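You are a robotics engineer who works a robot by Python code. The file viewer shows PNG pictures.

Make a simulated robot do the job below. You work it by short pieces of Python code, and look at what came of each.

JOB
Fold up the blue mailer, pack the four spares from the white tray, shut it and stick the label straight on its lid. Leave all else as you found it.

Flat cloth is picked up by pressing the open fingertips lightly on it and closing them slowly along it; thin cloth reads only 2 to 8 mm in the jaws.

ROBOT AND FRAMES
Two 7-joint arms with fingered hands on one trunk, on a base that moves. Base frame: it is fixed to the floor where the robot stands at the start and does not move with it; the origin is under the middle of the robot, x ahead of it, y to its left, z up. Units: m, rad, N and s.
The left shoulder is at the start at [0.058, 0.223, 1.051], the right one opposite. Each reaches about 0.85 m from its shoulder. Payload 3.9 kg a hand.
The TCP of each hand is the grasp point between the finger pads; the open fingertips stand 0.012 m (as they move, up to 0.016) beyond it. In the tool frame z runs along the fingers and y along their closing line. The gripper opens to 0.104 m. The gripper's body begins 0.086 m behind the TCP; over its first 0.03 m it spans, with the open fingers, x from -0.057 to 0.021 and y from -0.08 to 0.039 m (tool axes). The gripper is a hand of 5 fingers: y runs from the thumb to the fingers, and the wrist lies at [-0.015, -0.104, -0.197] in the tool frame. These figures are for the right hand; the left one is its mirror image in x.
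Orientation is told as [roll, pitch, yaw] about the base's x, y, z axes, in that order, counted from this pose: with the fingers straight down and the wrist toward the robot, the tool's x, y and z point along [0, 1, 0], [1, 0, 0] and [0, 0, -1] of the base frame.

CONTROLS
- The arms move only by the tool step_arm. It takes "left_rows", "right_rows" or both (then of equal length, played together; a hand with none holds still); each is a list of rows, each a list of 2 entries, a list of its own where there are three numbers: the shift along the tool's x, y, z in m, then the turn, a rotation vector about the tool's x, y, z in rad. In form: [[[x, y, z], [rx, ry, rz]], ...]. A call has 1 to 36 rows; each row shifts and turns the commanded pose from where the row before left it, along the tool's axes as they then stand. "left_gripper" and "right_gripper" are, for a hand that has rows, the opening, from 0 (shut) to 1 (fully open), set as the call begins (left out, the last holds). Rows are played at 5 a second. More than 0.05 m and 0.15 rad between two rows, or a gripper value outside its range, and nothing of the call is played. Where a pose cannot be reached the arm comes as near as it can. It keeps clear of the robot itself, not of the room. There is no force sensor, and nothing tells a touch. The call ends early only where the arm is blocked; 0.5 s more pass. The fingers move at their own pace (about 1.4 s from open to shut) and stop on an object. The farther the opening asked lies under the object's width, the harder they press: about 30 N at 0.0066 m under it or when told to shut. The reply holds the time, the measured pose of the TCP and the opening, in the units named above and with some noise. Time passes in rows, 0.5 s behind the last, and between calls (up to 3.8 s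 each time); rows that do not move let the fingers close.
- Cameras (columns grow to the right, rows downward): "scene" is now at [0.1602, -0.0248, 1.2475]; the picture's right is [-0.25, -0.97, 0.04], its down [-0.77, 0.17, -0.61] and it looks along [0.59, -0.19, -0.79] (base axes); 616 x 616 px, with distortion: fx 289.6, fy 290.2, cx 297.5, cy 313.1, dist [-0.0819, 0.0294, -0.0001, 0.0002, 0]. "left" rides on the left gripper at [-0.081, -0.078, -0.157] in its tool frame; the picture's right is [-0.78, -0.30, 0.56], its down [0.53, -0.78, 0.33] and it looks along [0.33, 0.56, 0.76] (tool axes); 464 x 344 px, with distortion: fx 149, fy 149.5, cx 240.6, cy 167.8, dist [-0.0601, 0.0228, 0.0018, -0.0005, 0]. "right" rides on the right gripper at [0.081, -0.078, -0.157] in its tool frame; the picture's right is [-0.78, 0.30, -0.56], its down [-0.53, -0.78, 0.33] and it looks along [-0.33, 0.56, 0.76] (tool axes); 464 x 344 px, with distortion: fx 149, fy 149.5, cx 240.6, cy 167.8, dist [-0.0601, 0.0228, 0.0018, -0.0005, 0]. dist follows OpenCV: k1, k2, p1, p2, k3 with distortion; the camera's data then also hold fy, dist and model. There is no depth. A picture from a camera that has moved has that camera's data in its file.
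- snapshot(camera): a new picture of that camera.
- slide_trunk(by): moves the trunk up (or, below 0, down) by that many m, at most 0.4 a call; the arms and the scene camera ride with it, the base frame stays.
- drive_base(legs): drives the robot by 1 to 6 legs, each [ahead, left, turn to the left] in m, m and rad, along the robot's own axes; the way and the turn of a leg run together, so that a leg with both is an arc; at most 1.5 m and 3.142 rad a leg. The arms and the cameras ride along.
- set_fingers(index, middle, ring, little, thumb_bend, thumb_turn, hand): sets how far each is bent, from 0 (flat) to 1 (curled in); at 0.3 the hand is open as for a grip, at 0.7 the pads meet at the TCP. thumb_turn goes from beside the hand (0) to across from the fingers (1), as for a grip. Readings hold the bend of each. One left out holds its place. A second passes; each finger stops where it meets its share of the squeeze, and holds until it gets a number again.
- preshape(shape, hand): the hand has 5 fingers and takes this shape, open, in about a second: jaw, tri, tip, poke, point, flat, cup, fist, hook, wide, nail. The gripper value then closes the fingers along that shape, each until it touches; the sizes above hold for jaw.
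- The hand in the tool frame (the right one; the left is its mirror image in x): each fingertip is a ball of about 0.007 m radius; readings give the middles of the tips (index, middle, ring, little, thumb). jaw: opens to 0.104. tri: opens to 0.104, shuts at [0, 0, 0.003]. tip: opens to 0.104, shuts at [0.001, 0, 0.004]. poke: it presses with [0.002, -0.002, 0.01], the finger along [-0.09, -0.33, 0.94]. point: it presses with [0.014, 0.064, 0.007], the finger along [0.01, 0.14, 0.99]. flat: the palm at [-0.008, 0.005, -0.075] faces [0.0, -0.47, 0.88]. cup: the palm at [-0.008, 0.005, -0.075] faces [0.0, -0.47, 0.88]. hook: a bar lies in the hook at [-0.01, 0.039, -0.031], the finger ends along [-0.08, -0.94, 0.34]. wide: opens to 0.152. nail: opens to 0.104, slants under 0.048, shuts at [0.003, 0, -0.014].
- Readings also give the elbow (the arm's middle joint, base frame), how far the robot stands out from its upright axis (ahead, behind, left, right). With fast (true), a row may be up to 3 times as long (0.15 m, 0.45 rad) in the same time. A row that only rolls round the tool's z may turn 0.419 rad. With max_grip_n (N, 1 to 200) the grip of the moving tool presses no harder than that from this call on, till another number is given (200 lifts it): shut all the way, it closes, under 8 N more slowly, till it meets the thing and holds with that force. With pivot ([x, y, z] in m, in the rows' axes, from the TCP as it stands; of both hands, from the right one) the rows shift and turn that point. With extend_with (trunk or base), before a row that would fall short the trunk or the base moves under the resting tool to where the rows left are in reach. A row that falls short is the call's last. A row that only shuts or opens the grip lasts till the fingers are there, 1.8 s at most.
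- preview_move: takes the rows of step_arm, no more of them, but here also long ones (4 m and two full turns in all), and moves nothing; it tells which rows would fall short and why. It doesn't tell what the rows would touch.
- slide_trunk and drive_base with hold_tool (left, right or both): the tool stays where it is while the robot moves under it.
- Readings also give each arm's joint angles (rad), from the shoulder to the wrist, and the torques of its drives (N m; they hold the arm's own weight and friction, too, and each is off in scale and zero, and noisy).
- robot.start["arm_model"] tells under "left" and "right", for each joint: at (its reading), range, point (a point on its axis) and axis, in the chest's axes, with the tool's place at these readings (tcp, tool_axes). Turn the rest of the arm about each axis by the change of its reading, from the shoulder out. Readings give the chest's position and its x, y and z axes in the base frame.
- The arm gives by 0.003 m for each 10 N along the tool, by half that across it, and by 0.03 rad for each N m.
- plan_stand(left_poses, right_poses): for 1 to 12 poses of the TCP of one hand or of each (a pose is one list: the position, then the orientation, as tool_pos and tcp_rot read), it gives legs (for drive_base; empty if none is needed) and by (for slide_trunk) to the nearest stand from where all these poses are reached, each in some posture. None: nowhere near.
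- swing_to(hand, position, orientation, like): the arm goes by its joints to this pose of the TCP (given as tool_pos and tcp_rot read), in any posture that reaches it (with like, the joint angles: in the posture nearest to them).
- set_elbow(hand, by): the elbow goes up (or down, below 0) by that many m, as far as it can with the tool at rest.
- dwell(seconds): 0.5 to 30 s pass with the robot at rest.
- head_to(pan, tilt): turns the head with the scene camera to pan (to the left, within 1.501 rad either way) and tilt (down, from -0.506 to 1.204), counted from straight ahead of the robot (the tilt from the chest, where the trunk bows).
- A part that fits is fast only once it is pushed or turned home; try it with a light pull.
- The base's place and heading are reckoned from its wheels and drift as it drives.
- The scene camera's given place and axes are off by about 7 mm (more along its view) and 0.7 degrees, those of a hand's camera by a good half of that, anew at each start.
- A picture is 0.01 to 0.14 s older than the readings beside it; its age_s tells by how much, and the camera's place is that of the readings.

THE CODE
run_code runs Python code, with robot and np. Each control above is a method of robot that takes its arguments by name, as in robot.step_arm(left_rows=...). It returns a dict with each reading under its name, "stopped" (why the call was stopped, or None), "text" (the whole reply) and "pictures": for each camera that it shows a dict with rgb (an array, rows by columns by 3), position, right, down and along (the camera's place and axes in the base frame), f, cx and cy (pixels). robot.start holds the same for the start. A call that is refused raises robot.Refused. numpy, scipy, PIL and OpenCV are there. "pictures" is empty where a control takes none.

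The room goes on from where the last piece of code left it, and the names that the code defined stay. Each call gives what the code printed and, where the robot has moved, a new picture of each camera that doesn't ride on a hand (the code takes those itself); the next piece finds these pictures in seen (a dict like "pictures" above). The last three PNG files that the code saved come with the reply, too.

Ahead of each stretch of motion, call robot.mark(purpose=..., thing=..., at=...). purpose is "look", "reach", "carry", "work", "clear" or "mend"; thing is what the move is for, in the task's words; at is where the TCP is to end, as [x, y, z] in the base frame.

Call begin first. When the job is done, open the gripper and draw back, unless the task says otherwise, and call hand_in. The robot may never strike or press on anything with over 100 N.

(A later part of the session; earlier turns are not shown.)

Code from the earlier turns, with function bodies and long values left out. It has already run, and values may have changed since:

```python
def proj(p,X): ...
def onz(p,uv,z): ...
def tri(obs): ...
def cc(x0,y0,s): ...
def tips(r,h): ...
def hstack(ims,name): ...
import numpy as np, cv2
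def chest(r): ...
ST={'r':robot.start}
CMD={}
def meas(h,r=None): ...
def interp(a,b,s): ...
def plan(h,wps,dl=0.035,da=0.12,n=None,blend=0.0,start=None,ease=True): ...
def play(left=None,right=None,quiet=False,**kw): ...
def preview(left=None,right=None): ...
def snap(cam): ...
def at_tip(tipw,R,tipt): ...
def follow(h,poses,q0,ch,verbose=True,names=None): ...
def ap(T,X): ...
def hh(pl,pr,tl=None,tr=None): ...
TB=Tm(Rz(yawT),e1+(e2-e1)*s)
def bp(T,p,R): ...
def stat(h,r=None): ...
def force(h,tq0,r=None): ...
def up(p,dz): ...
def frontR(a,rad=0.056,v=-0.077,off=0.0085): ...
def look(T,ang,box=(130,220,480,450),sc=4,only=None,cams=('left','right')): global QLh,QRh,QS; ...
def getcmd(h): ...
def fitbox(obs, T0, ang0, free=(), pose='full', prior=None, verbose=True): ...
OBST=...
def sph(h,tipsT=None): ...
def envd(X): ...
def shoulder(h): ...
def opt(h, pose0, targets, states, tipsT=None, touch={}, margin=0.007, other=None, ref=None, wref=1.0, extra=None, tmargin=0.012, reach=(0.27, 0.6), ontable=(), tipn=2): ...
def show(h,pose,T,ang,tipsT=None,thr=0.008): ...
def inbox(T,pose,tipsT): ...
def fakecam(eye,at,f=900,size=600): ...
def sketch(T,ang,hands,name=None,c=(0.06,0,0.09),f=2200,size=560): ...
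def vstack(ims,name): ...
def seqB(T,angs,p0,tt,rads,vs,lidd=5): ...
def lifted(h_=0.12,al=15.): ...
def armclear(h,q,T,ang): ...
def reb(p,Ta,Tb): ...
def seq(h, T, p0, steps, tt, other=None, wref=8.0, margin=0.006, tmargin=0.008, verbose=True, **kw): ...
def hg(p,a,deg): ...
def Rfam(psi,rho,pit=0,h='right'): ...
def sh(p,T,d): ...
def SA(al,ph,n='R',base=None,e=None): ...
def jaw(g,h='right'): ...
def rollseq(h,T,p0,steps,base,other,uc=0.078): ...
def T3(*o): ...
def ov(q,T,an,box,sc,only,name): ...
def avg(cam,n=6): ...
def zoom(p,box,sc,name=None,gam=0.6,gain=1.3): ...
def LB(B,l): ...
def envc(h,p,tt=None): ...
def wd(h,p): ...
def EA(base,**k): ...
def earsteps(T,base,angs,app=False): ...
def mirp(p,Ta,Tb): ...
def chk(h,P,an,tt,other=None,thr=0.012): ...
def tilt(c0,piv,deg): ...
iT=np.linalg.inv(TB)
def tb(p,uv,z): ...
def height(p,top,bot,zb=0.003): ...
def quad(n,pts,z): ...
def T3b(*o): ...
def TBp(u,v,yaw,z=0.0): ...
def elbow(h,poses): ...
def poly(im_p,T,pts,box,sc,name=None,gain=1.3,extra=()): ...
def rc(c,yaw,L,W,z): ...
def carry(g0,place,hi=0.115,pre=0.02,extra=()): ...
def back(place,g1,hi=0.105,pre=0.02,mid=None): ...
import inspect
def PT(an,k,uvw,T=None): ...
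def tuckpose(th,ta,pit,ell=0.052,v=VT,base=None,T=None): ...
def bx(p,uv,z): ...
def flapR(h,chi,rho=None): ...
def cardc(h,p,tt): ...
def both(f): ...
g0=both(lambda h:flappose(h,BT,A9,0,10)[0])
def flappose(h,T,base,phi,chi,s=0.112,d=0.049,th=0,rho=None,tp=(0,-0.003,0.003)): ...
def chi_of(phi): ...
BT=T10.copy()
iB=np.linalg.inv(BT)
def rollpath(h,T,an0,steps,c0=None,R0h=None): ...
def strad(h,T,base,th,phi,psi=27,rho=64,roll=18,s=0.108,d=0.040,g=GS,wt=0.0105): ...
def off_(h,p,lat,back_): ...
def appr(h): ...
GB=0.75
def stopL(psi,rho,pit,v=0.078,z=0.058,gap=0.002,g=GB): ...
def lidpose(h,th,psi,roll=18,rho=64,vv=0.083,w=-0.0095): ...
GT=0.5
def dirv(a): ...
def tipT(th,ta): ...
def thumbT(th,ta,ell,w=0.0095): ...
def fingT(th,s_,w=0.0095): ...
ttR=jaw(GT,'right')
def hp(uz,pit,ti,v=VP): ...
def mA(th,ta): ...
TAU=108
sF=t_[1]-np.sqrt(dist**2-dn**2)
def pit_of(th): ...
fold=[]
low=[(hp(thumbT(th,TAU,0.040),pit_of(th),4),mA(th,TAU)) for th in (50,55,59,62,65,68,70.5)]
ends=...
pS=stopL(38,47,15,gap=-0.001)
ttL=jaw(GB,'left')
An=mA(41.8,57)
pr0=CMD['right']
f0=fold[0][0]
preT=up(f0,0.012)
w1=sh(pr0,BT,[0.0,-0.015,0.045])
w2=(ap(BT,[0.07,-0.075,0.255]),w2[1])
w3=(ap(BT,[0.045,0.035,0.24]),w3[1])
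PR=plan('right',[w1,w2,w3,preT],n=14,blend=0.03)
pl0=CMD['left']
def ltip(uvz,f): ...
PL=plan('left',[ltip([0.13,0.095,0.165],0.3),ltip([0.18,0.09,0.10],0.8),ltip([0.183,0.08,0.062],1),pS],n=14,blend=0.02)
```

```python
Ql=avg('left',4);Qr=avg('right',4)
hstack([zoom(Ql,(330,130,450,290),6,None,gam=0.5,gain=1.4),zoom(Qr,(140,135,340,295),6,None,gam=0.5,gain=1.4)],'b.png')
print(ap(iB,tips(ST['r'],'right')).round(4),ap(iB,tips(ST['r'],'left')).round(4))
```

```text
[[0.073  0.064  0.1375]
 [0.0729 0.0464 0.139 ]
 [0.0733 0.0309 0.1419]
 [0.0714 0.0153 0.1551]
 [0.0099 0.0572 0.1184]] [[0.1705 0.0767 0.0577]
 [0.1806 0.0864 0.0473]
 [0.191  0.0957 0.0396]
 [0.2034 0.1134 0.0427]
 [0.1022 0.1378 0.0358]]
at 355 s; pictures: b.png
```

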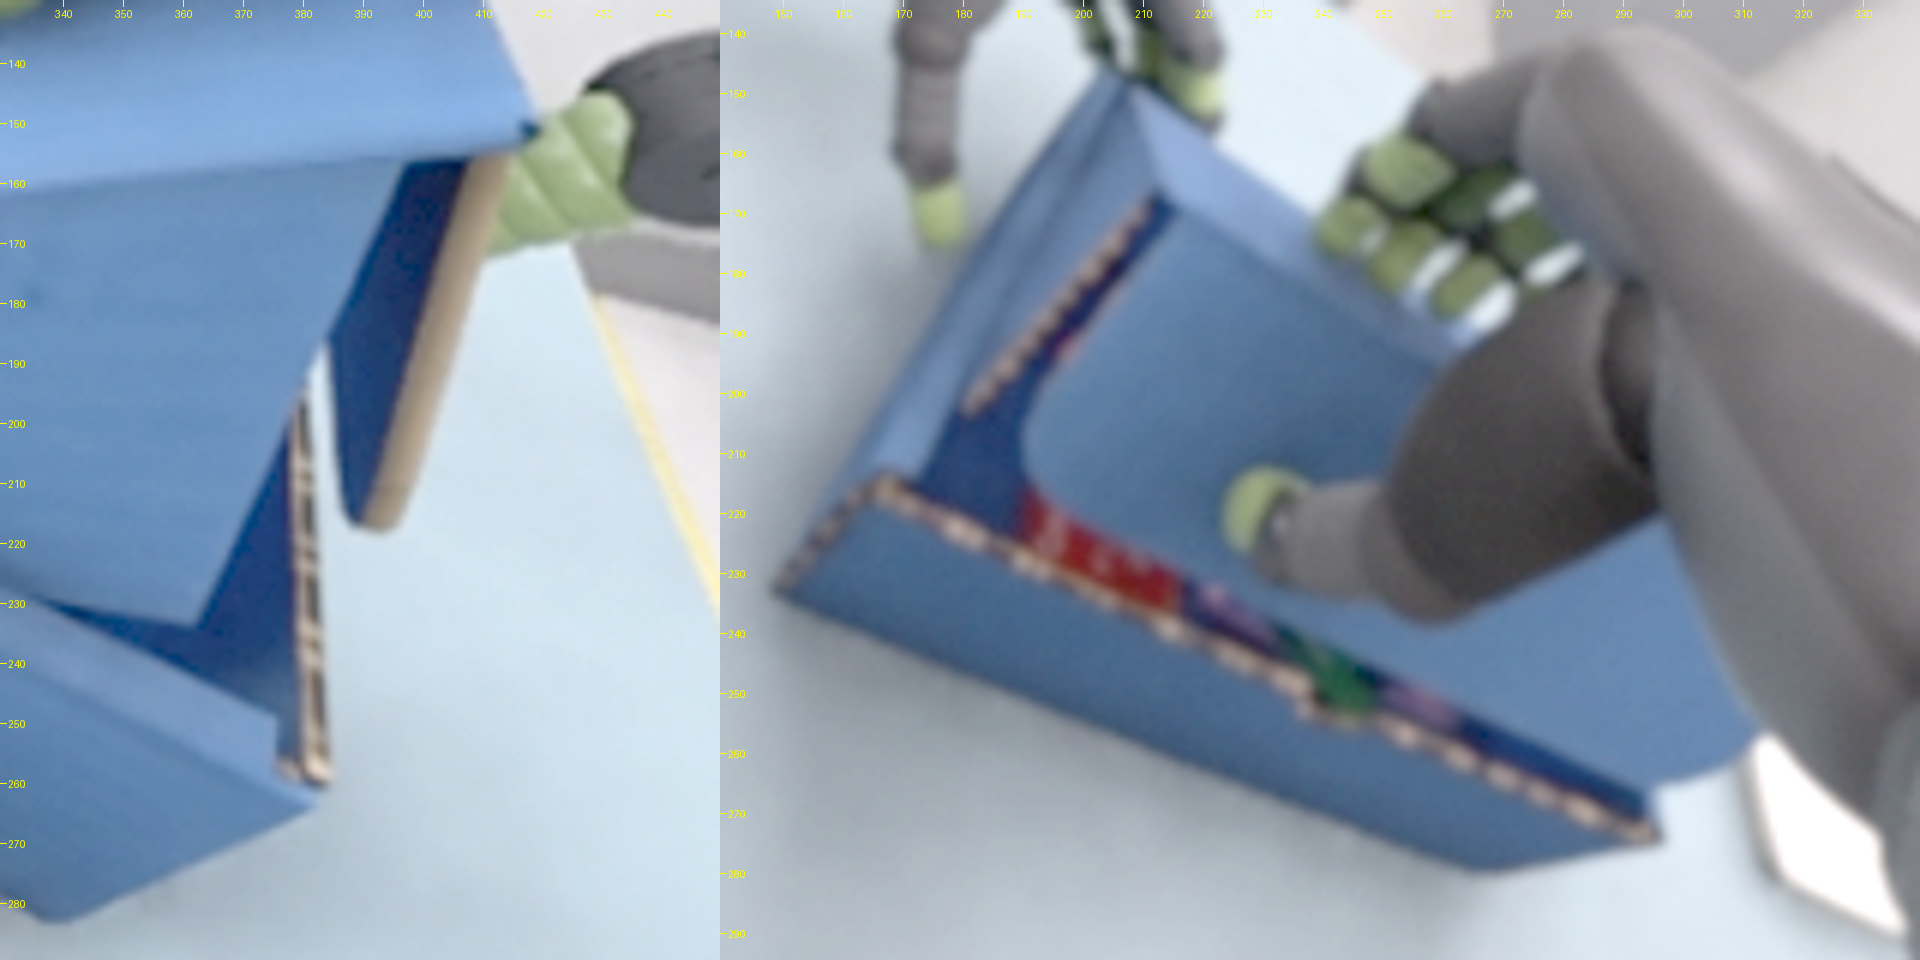

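```python
l=cc(330,130,6);q=cc(140-120,135,6)
def ray(p,uv):
    o=np.array(p['position']);X=onz(p,uv,o[2]-0.1);d_=X-o;return ap(iB,o),iB[:3,:3]@d_/np.linalg.norm(d_)
def plane(p,a,b_):
    o,d1=ray(p,a);_,d2=ray(p,b_);n=np.cross(d1,d2);n/=np.linalg.norm(n);return n,n@o
def line(P1,P2,vs=(0.09,0,-0.09)):
    out=[]
    for v in vs:
        A=np.array([[P1[0][0],P1[0][2]],[P2[0][0],P2[0][2]]]);out.append(np.linalg.solve(A,[P1[1]-P1[0][1]*v,P2[1]-P2[0][1]*v]))
    return np.round(out,4).tolist()
print('wall',line(plane(Ql,l(299,420),l(316,770)),plane(Qr,q(930,507),q(1650,828))))
print('tuck',line(plane(Ql,l(330,350),l(343,505)),plane(Qr,q(1100,533),q(1640,790))))
print('crease',line(plane(Ql,l(492,0),l(535,118)),plane(Qr,q(1185,212),q(1440,360))))
for k,o in {'tuck corner':[(Ql,l(378,520)),(Qr,q(1028,475))],'wall corner':[(Ql,l(320,778)),(Qr,q(880,483))],'crease corner':[(Ql,l(530,135)),(Qr,q(1152,195))]}.items():
    X,e=tri(o);print(k,ap(iB,X).round(4),np.abs(e).max().round(1))
```

```text
Traceback (most recent call last):
  File "code205", line 4, in ray
    o=np.array(p['position']);X=onz(p,uv,o[2]-0.1);d_=X-o;return ap(iB,o),iB[:3,:3]@d_/np.linalg.norm(d_)
                                ~~~^^^^^^^^^^^^^^^
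  File "code4", line 24, in onz
    d=ray(p,uv); d=d.reshape(-1,3)
  File "code205", line 4, in ray
    o=np.array(p['position']);X=onz(p,uv,o[2]-0.1);d_=X-o;return ap(iB,o),iB[:3,:3]@d_/np.linalg.norm(d_)
                                ~~~^^^^^^^^^^^^^^^
  File "code4", line 24, in onz
    d=ray(p,uv); d=d.reshape(-1,3)
RecursionError: maximum recursion depth exceeded
at 355 s; pictures: none, as the robot has not moved
```

```python
import linecache
L=linecache.getlines('code4');i=[j for j,x in enumerate(L) if x.startswith('def ray(')][0];exec(''.join(L[i:i+6]),globals())
def plane2(p,a,b_):
    o=ap(iB,np.array(p['position']));d1=iB[:3,:3]@ray(p,a);d2=iB[:3,:3]@ray(p,b_);n=np.cross(d1,d2);n/=np.linalg.norm(n);return n,n@o
def line2(P1,P2,vs=(0.09,0,-0.09)):
    out=[]
    for v in vs:
        A=np.array([[P1[0][0],P1[0][2]],[P2[0][0],P2[0][2]]]);out.append(np.linalg.solve(A,[P1[1]-P1[0][1]*v,P2[1]-P2[0][1]*v]))
    return np.round(out,4).tolist()
print('wall',line2(plane2(Ql,l(299,420),l(316,770)),plane2(Qr,q(930,507),q(1650,828))))
print('tuck',line2(plane2(Ql,l(330,350),l(343,505)),plane2(Qr,q(1100,533),q(1640,790))))
print('crease',line2(plane2(Ql,l(492,0),l(535,118)),plane2(Qr,q(1185,212),q(1440,360))))
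for k,o in {'tuck corner':[(Ql,l(378,520)),(Qr,q(1028,475))],'wall corner':[(Ql,l(320,778)),(Qr,q(880,483))],'crease corner':[(Ql,l(530,135)),(Qr,q(1152,195))]}.items():
    X,e=tri(o);print(k,ap(iB,X).round(4),np.abs(e).max().round(1))
print(ap(iB,np.array(Ql['position'])),ap(iB,np.array(Qr['position'])))
```

```text
wall [[0.004, 0.0739], [0.0042, 0.0746], [0.0043, 0.0753]]
tuck [[0.0071, 0.0882], [0.0068, 0.0882], [0.0065, 0.0882]]
crease [[0.0305, 0.1552], [0.0321, 0.1596], [0.0337, 0.164]]
tuck corner [0.0075 0.0998 0.0948] 0.2
wall corner [0.0036 0.1224 0.0731] 1.8
crease corner [0.0303 0.1134 0.1536] 0.2
[0.0702 0.2065 0.197 ] [-0.0867  0.1409  0.256 ]
at 355 s; pictures: none, as the robot has not moved
```

```python
H2=np.array([0.1655,0.0755])
low=[(hp(thumbT(th,TAU+0.5,0.040),pit_of(th),4),mA(th,TAU)) for th in (59.5,61,64,67,70.5)]
ends=[(hp(fingT(th,sF),p_,0),mA(th,ta)) for th,p_,ta in ((72,23,98),(75,17,94),(80,11,90),(85,7,88),(88,5,86),(90,5,86))]
r=play(right=[x[0] for x in low])
Qa,Qb=snap('left'),snap('right')
e=meas('right')[0]-CMD['right'][0];print(e)
if abs(e[2])<0.003 and not r['stopped']:
    r=play(right=[x[0] for x in ends])
for h in g0: stat(h)
print(ap(iB,tips(ST['r'],'right')).round(4))
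hstack([zoom(Qa,(300,100,464,300),4,None,gam=0.5,gain=1.4),zoom(Qb,(130,120,350,320),4,None,gam=0.5,gain=1.4)],'c.png')
Ql=snap('left');Qr=snap('right')
hstack([zoom(Ql,(200,80,464,300),3,None,gam=0.6,gain=1.3),zoom(Qr,(110,100,370,320),3,None,gam=0.6,gain=1.3)],'b.png')
```

```text
right pos [ 0.6069 -0.1401  0.9605] err mm [-0.9 -0.4  0.3] rot err [-0.003  0.002  0.004] w 0.0515 q [1.428, 0.129, -1.564, 1.866, 0.182, -1.719, 1.587]
[-0.0009 -0.0004  0.0003]
right pos [ 0.5951 -0.1413  0.9378] err mm [-0.1  0.4 -1.8] rot err [-0.003 -0.002  0.001] w 0.0515 q [1.415, 0.108, -1.356, 1.7, 0.625, -1.702, 1.396]
left err [-1.2 -0.3 -0.2] tips z [0.9052 0.8941 0.8865 0.8896 0.8826] bend [0.4, 0.4, 0.4, 0.43, 0.39, 0.99] tq [16.57, 2.5, 4.35, 4.87, 1.02, 0.11, -0.06]
right err [-0.1  0.4 -1.8] tips z [0.9288 0.9301 0.9331 0.9465 0.9252] bend [0.5, 0.51, 0.5, 0.5, 0.5, 1.0] tq [15.08, -0.94, 5.58, 1.5, -0.35, 0.0, 0.01]
[[ 0.0583  0.0644  0.0818]
 [ 0.0577  0.0485  0.0831]
 [ 0.0595  0.0313  0.0861]
 [ 0.0606  0.0158  0.0995]
 [-0.0077  0.0591  0.0782]]
at 359 s; pictures: scene, c.png, b.png
```

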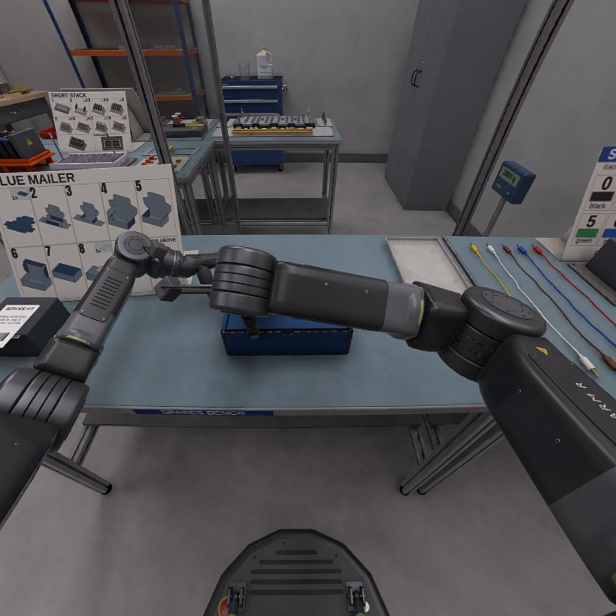

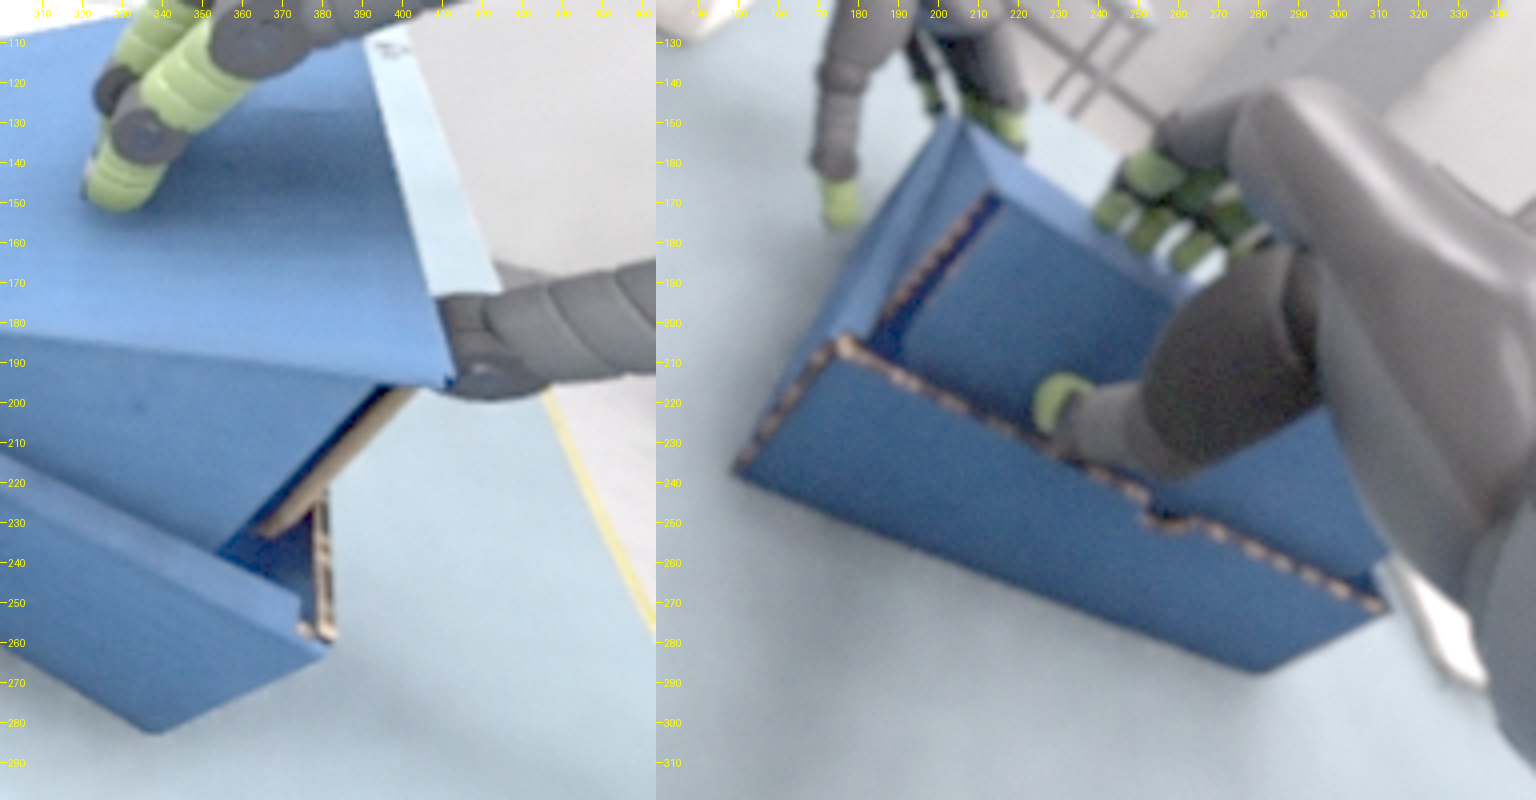

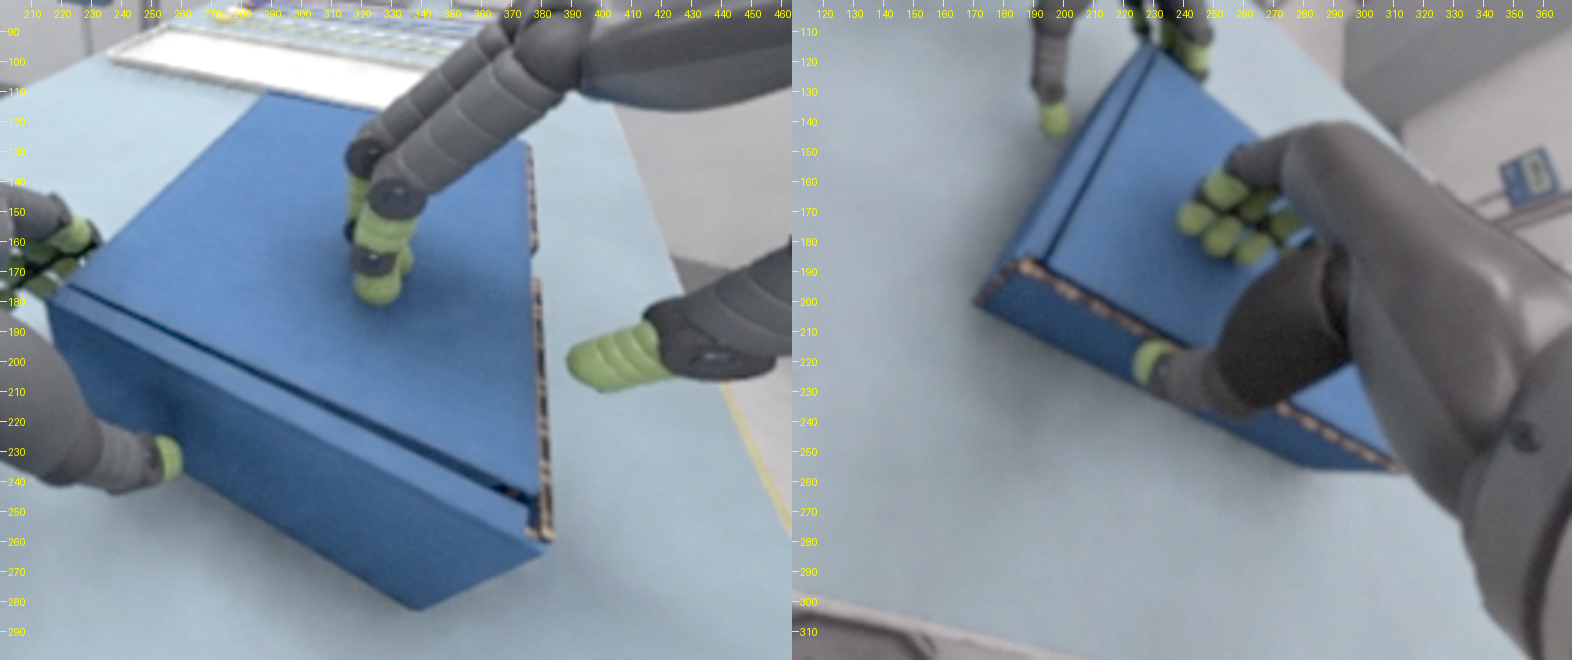

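```python
r=play(right=[up(CMD['right'],-0.0015),up(CMD['right'],-0.003)])
stat('right')
Ql=snap('left')
zoom(Ql,(200,80,464,300),4,'b.png',gam=0.6,gain=1.3)
robot.mark(purpose='look',thing='label',at=[float(x) for x in CMD['left'][0]])
r=robot.head_to(pan=0.42,tilt=0.72);ST['r']=r
S=avg('scene',6)
zoom(S,(60,220,260,380),7,'a.png',gam=0.8,gain=1.1)
```

```text
right pos [ 0.5952 -0.141   0.9364] err mm [-0.   0.7 -0.2] rot err [-0.001 -0.002  0.003] w 0.052 q [1.41, 0.112, -1.36, 1.703, 0.62, -1.698, 1.398]
right err [-0.   0.7 -0.2] tips z [0.9274 0.9289 0.9317 0.945  0.9238] bend [0.5, 0.51, 0.5, 0.5, 0.5, 1.0] tq [15.47, -1.02, 5.77, 0.65, -0.63, -0.27, 0.0]
at 361 s; pictures: scene, b.png, a.png
```

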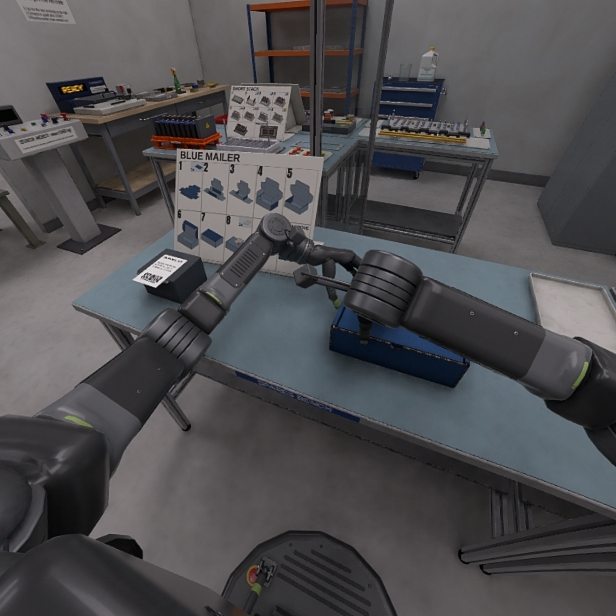

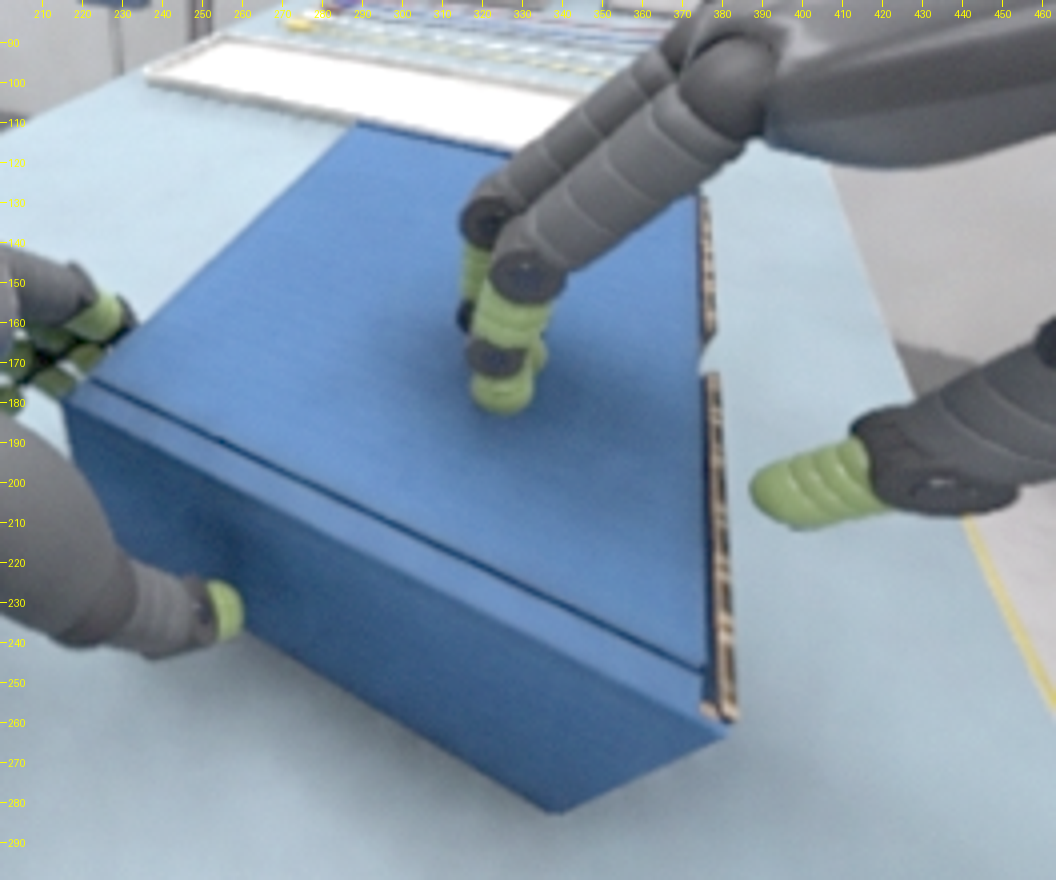

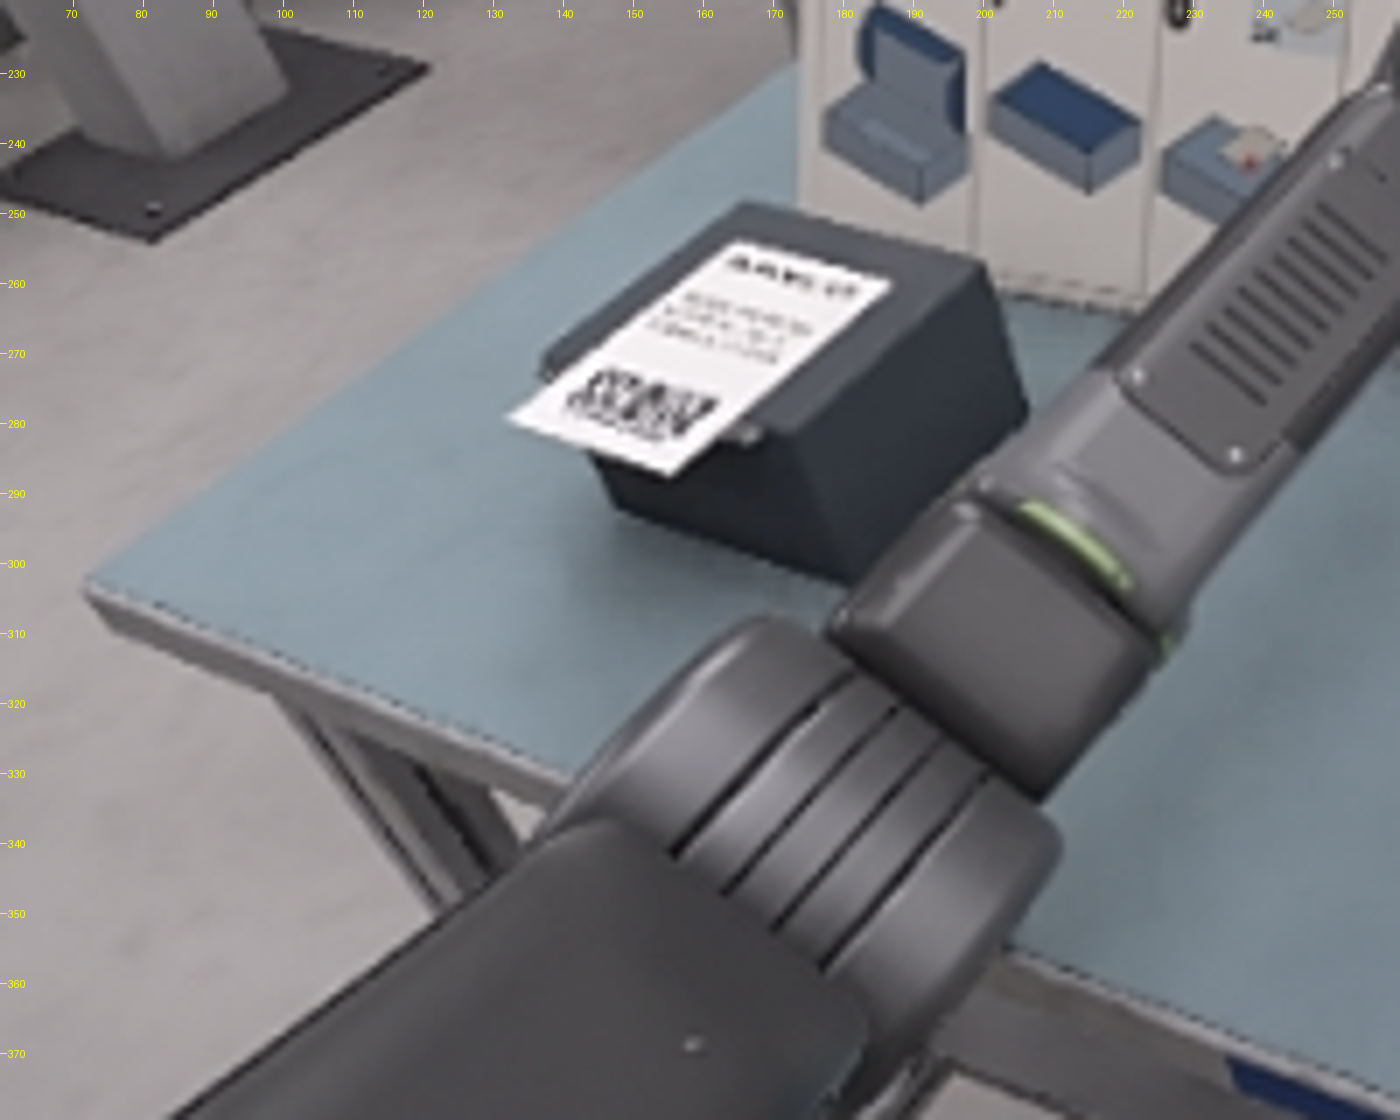

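```python
s=cc(60,220,7)
br=tb(S,s(1029,412),0);fr=tb(S,s(849,590),0);fl=tb(S,s(615,512),0);print(br,fr,fl)
for z in (0.06,0.07,0.075,0.08):
    print(z,'BR',tb(S,s(985,262),z).round(4),'FR',tb(S,s(787,432),z).round(4),'FL',tb(S,s(540,365),z).round(4),'BL',tb(S,s(745,201),z).round(4))
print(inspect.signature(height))
Sd=S
```

```text
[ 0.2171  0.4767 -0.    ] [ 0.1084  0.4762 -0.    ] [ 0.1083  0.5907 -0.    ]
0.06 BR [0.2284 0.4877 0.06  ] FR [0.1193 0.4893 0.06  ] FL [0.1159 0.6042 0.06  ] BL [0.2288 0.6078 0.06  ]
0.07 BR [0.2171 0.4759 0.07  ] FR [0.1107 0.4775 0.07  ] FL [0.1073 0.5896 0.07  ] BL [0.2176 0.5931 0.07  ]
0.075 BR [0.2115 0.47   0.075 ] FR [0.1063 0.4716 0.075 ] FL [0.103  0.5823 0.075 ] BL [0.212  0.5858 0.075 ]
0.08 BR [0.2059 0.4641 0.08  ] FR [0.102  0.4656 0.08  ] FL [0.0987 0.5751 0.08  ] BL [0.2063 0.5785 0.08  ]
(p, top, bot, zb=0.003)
at 361 s; pictures: none, as the robot has not moved
```

```python
LB=np.array([tb(S,s(*p),0.0715) for p in [(735,239),(894,283),(673,477),(502,417)]]);print(LB.round(4))
print([np.linalg.norm(LB[i]-LB[(i+1)%4]).round(4) for i in range(4)],np.degrees(np.arctan2(*(LB[0]-LB[3]+LB[1]-LB[2])[1::-1])))
print(tb(S,s(755,435),0.069),tb(S,s(728,425),0.069), 'bench edge',tb(S,s(85,588),0),tb(S,s(1400,1108),0))
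zoom(S,(125,245,210,305),14,'a.png',gam=0.6,gain=1.2)
```

```text
[[0.1938 0.5758 0.0715]
 [0.1924 0.4978 0.0715]
 [0.0766 0.496  0.0715]
 [0.0787 0.5773 0.0715]]
[np.float64(0.078), np.float64(0.1158), np.float64(0.0814), np.float64(0.1151)] 0.07181492063066723
[0.1062 0.4881 0.069 ] [0.1069 0.5008 0.069 ] bench edge [-0.0028  0.7551 -0.    ] [-0.0012  0.1901 -0.    ]
at 361 s; pictures: a.png
```

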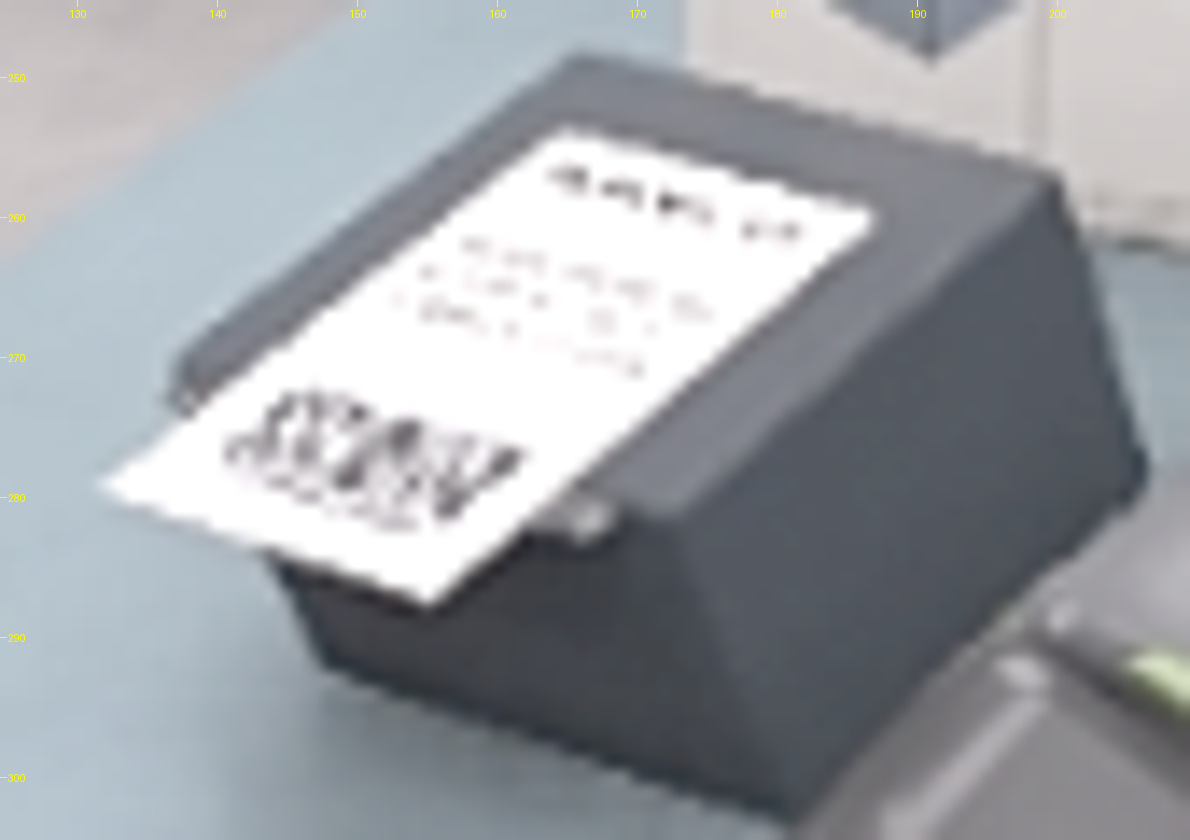

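```python
OBST[2]=((0.104,0.474,0),(0.219,0.593,0.071))
LV=0.5367
def labgrip(pit,u=0.0895,z=0.0715): return at_tip(ap(TB,[u,LV,z]),TB[:3,:3]@Rfam(0,0,pit,'left'),np.array([0,-0.002,0.003]))
gL=labgrip(68);preL=sh(gL,TB,[-0.04,0,0.012])
pl0=CMD['left']
w1=sh(pl0,BT,[0.012,0.025,0.04]);w2=interp(pl0,preL,0.35);w2=(ap(TB,[0.16,0.25,0.14]),w2[1]);w3=interp(pl0,preL,0.85);w3=(ap(TB,[0.04,0.47,0.12]),w3[1])
PL=plan('left',[w1,w2,w3,preL],n=17,blend=0.04)
pr0=CMD['right'];waitR=bp(BT,[0.10,-0.19,0.135],Rfam(50,10,0,'right'))
PR=plan('right',[up(pr0,0.045),waitR],n=12,blend=0.03)
Ac=mA(90,86);BT2=BT.copy();BT2[:3,3]=ap(BT,[0.005,0,0])
ttl=jaw(0.35,'left')
for p in PL+[gL]: print(ap(iT,p[0]).round(3),wd('left',p),show('left',p,BT2,Ac,ttl,thr=0.012),round(envc('left',p,ttl),3))
for pit,hz in ((68,0.039),(68,0.03),(62,0.03),(62,0.022)):
    p=at_tip(ap(BT2,[0.04,-0.02,0.076+hz]),BT2[:3,:3]@Rfam(0,0,pit,'left'),np.array([0,-0.002,0.003]));print(pit,hz,wd('left',p),show('left',p,BT2,Ac,jaw(0,'left'),thr=0.02))
pp=at_tip(ap(BT2,[0.04,-0.02,0.115]),BT2[:3,:3]@Rfam(0,0,68,'left'),np.array([0,-0.002,0.003]))
PC2=plan('left',[up(gL,0.07),up(pp,0.04),pp],dl=0.045,start=gL)
rr=preview(left=PL+[gL]+PC2[:18])
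follow('left',PL[3::4]+[gL]+PC2[1::3]+[pp],ST['r']['left_joint angles'],chest(ST['r']));
```

```text
[0.255 0.088 0.066] 0.584 B:f0 -5 lid:f0 -6 eBL:f1 3 dL:f0 2 sL:f1 5 bL:f0 4 iL:f1 4 0.015
[0.252 0.112 0.089] 0.573 B:f1 7 eBL:f1 10 sL:f1 8 bL:f1 9 0.005
[0.237 0.14  0.102] 0.545  0.013
[0.218 0.167 0.112] 0.513  0.031
[0.199 0.194 0.121] 0.483  0.057
[0.18  0.221 0.13 ] 0.457  0.08
[0.162 0.249 0.136] 0.433  0.102
[0.144 0.279 0.137] 0.416  0.114
[0.128 0.309 0.135] 0.403  0.11
[0.111 0.339 0.132] 0.395  0.106
[0.095 0.369 0.129] 0.391  0.096
[0.079 0.399 0.126] 0.392  0.079
[0.062 0.429 0.124] 0.396  0.07
[0.048 0.46  0.119] 0.407  0.066
[0.043 0.492 0.108] 0.427  0.065
[0.046 0.523 0.093] 0.454  0.055
[0.047 0.537 0.086] 0.466  0.05
[0.087 0.537 0.074] 0.487  0.017
68 0.039 0.393 
68 0.03 0.397 F:t 18 lid:t 16 tuck:t 16
62 0.03 0.385 lid:t 19 tuck:t 19
62 0.022 0.389 F:t 14 lid:t 11 tuck:t 11
every row is in reach
left fingertips at the last pose, as now bent (base frame): [[0.646, -0.219, 1.012], [0.643, -0.201, 1.012], [0.638, -0.186, 1.014], [0.622, -0.173, 1.019], [0.609, -0.218, 0.926]]
0 [ 0.89  0.7  -0.4   1.37  1.63 -1.19 -0.25] worst 0.0 elbow [0.28 0.17 0.98] wrist [0.56 0.18 1.08]
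1 [ 0.26  1.04  0.08  1.83  1.68 -0.82 -0.26] worst 0.0 elbow [0.12 0.23 0.98] wrist [0.4  0.23 1.08]
2 [-0.23  0.74  0.71  1.93  1.74 -0.74 -0.67] worst 0.0 elbow [0.02 0.16 0.91] wrist [0.28 0.28 1.03]
3 [-0.05  0.41  0.97  1.67  1.93 -0.86 -1.3 ] worst 0.0 elbow [0.06 0.08 0.84] wrist [0.22 0.33 0.93]
4 [ 0.11  0.39  0.93  1.51  1.9  -0.88 -1.43] worst 0.0 elbow [0.11 0.09 0.84] wrist [0.26 0.35 0.9 ]
5 [ 0.09  0.48  0.92  1.65  1.79 -0.81 -1.18] worst 0.0 elbow [0.1  0.11 0.85] wrist [0.26 0.35 0.97]
6 [ 0.    0.29  0.71  2.04  1.44 -0.59 -0.9 ] worst 0.0 elbow [0.09 0.05 0.83] wrist [0.29 0.22 0.98]
7 [ 0.02  0.01  0.45  2.28  0.89 -0.55 -0.66] worst 0.0 elbow [ 0.11 -0.04  0.81] wrist [0.32 0.09 0.98]
8 [ 0.   -0.29  0.09  2.32  0.39 -0.46 -0.6 ] worst 0.0 elbow [ 0.12 -0.15  0.82] wrist [ 0.35 -0.04  0.98]
9 [-0.02 -0.37 -0.29  2.15 -0.49 -0.29 -0.04] worst 0.0199 elbow [ 0.12 -0.18  0.83] wrist [ 0.38 -0.16  0.98]
10 [ 0.02 -0.36 -0.47  1.93 -1.46 -0.36  0.96] worst 0.0332 elbow [ 0.13 -0.18  0.83] wrist [ 0.4  -0.23  0.95]
11 [ 0.06 -0.28 -0.53  1.93 -1.43 -0.45  0.99] worst 0.0 elbow [ 0.14 -0.15  0.83] wrist [ 0.4  -0.23  0.95]
at 361 s; pictures: scene
```

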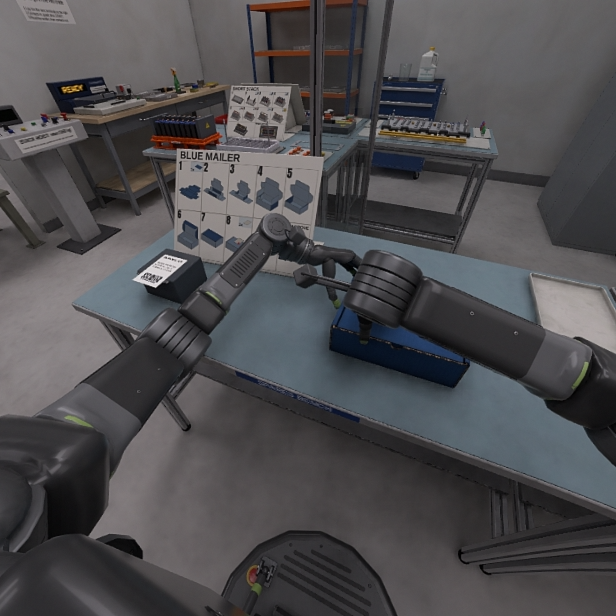

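```python
for p in PL[:5]: print(show('left',p,BT2,Ac,jaw(0.75,'left'),thr=0.012),cardc('left',p,jaw(0.75,'left')))
print([hh(a,b_,jaw(0.75,'left'),ttR)[2] for a,b_ in zip(PL[:6],PR[:6])])
robot.mark(purpose='reach',thing='label',at=[float(x) for x in gL[0]])
r=play(left=PL,right=PR+[PR[-1]]*(len(PL)-len(PR)))
stat('left');print(r['left_elbow'])
S=avg('scene',4);Ql=avg('left',3);Qr=avg('right',3)
zoom(S,(310,280,490,400),7,'a.png',gam=0.6,gain=1.3)
hstack([poly(Ql,TB,[LB],(0,0,464,344),2),zoom(Qr,(0,0,464,344),2,None)],'b.png')
```

```text
B:f0 1 lid:f0 1 (np.float64(0.07423962892464073), '')
 (np.float64(0.0737665154287657), '')
 (np.float64(0.07570142368513298), '')
 (np.float64(0.08800131085465591), '')
 (np.float64(0.10290195901641427), '')
[94, 115, 128, 158, 200, 248]
left pos [0.4386 0.3549 0.9392] err mm [ 0.3 -0.3  1.2] rot err [-0.002  0.003 -0.003] w 0.0802 q [-0.033, 0.41, 0.969, 1.609, 1.979, -0.857, -1.382]
right pos [ 0.705  -0.3769  0.9876] err mm [-1.7 -1.5 -1.4] rot err [0.005 0.004 0.001] w 0.0523 q [1.395, 0.667, -0.99, 1.299, 1.621, -1.354, -0.286]
left err [ 0.3 -0.3  1.2] tips z [0.9733 0.9742 0.9756 0.9808 0.8877] bend [0.4, 0.4, 0.4, 0.43, 0.39, 0.99] tq [2.18, 12.47, 2.73, 6.43, 0.87, 0.15, 0.05]
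[0.0715, 0.0831, 0.8456]
at 366 s; pictures: scene, a.png, b.png
```

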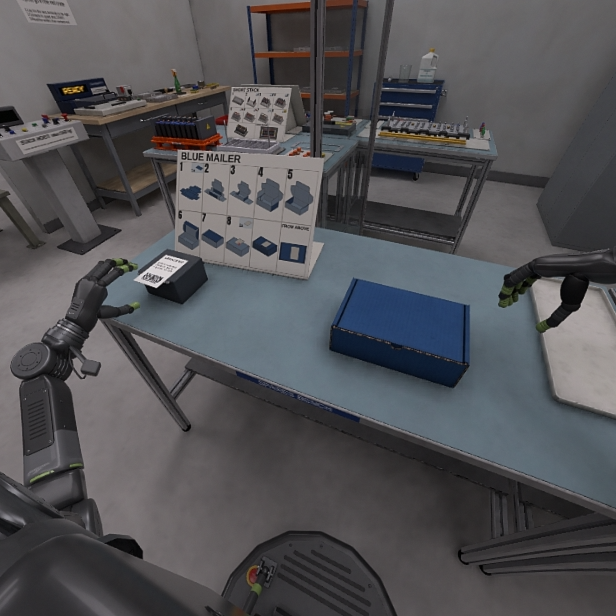

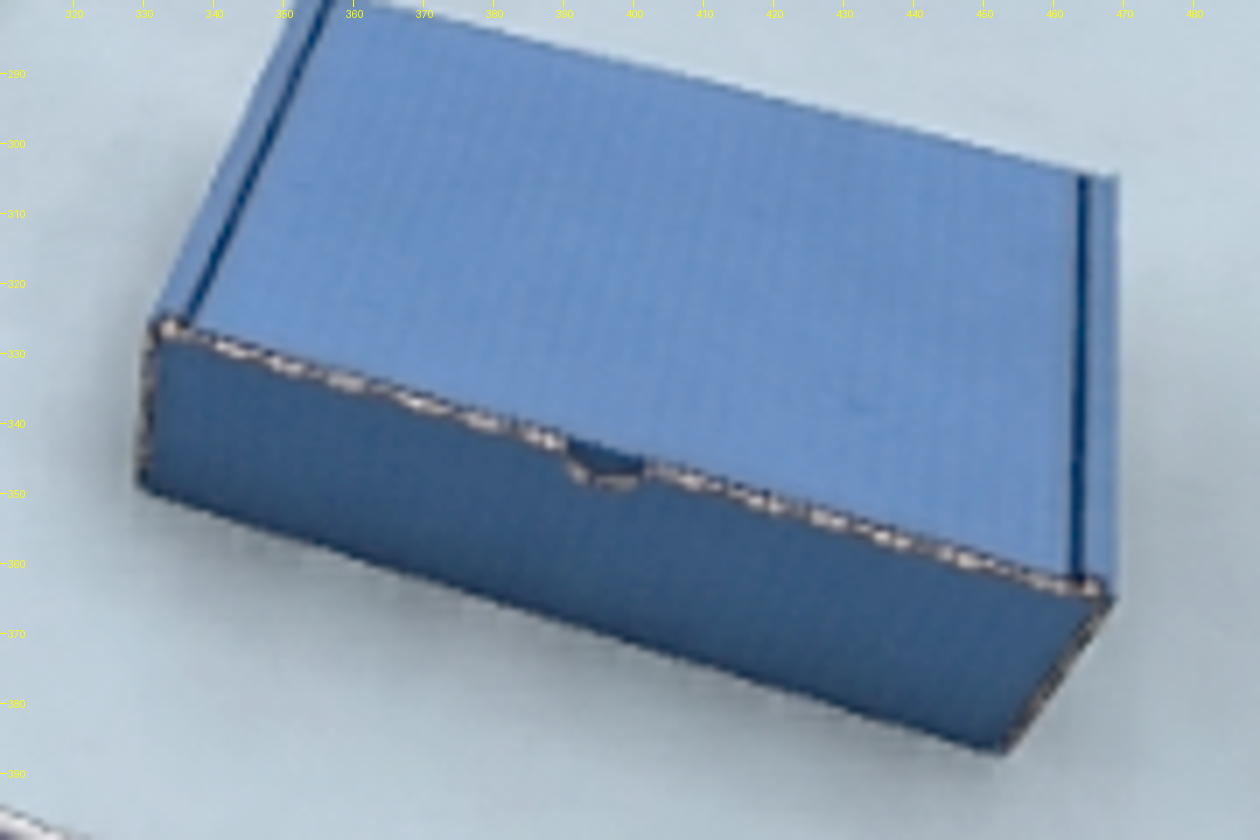

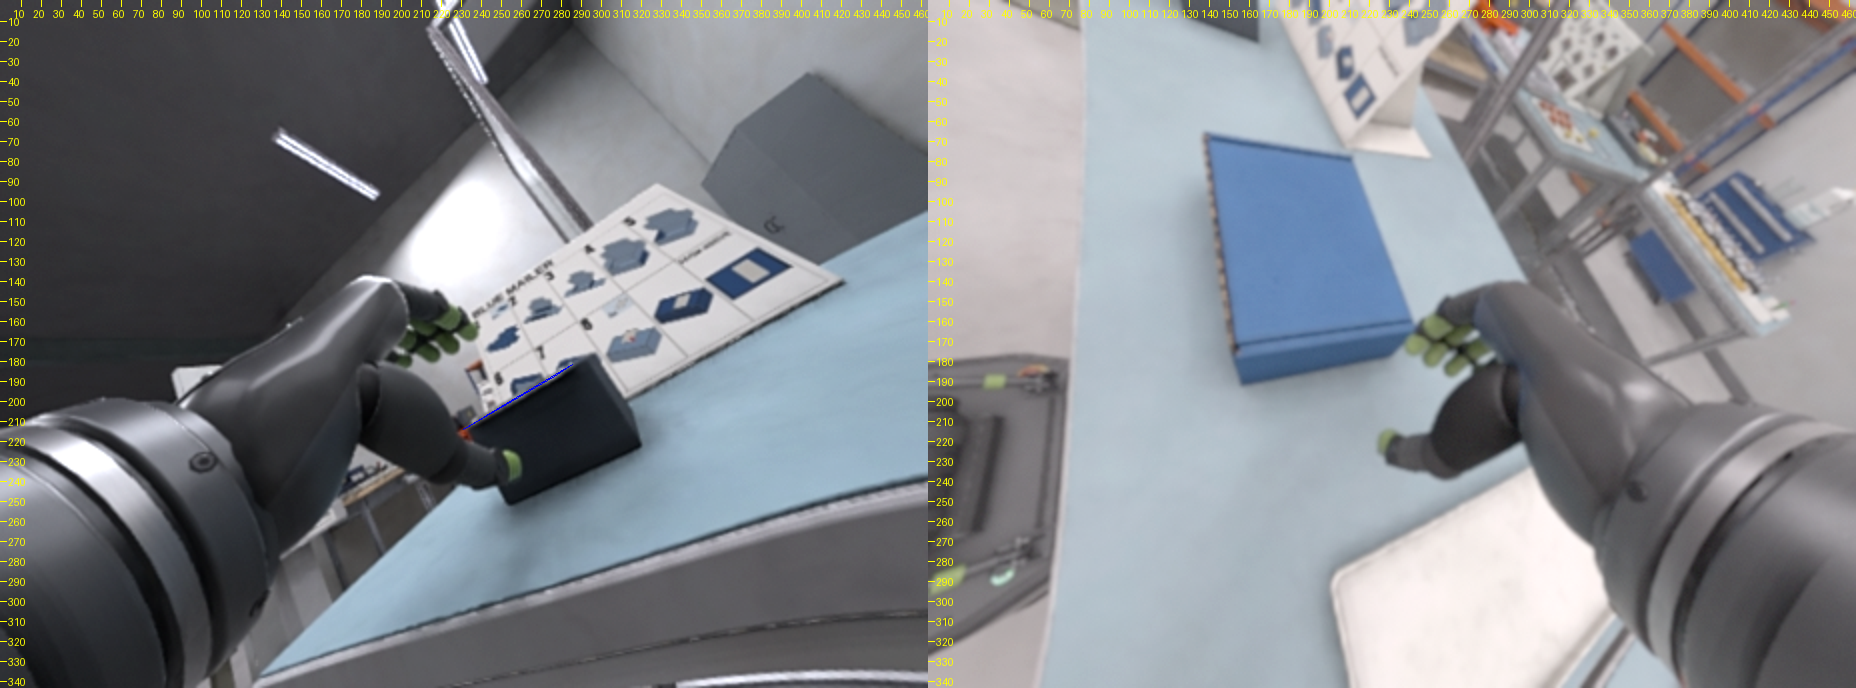

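```python
Ql=avg('left',6);Qr=avg('right',5);S=avg('scene',6)
hstack([zoom(Ql,(220,165,330,260),8,None,gam=0.6,gain=1.3),zoom(Qr,(125,55,255,200),5,None,gam=0.8,gain=1.1)],'b.png')
print(proj(Ql,ap(TB,LB)).round(1),proj(Ql,ap(TB,np.array([[0.108,0.476,0.07],[0.108,0.476,0],[0.108,0.591,0],[0.217,0.476,0]]))).round(1))
zoom(S,(320,270,480,395),8,'a.png',gam=0.6,gain=1.3)
zoom(S,(272,235,316,270),24,'c.png',gam=0.9,gain=1.1)
```

```text
[[255.3 199.9]
 [285.6 181.9]
 [276.5 187.7]
 [231.3 214.2]] [[292.1 179.5]
 [320.  222.4]
 [254.1 252.2]
 [315.1 205.4]]
at 366 s; pictures: b.png, a.png, c.png
```

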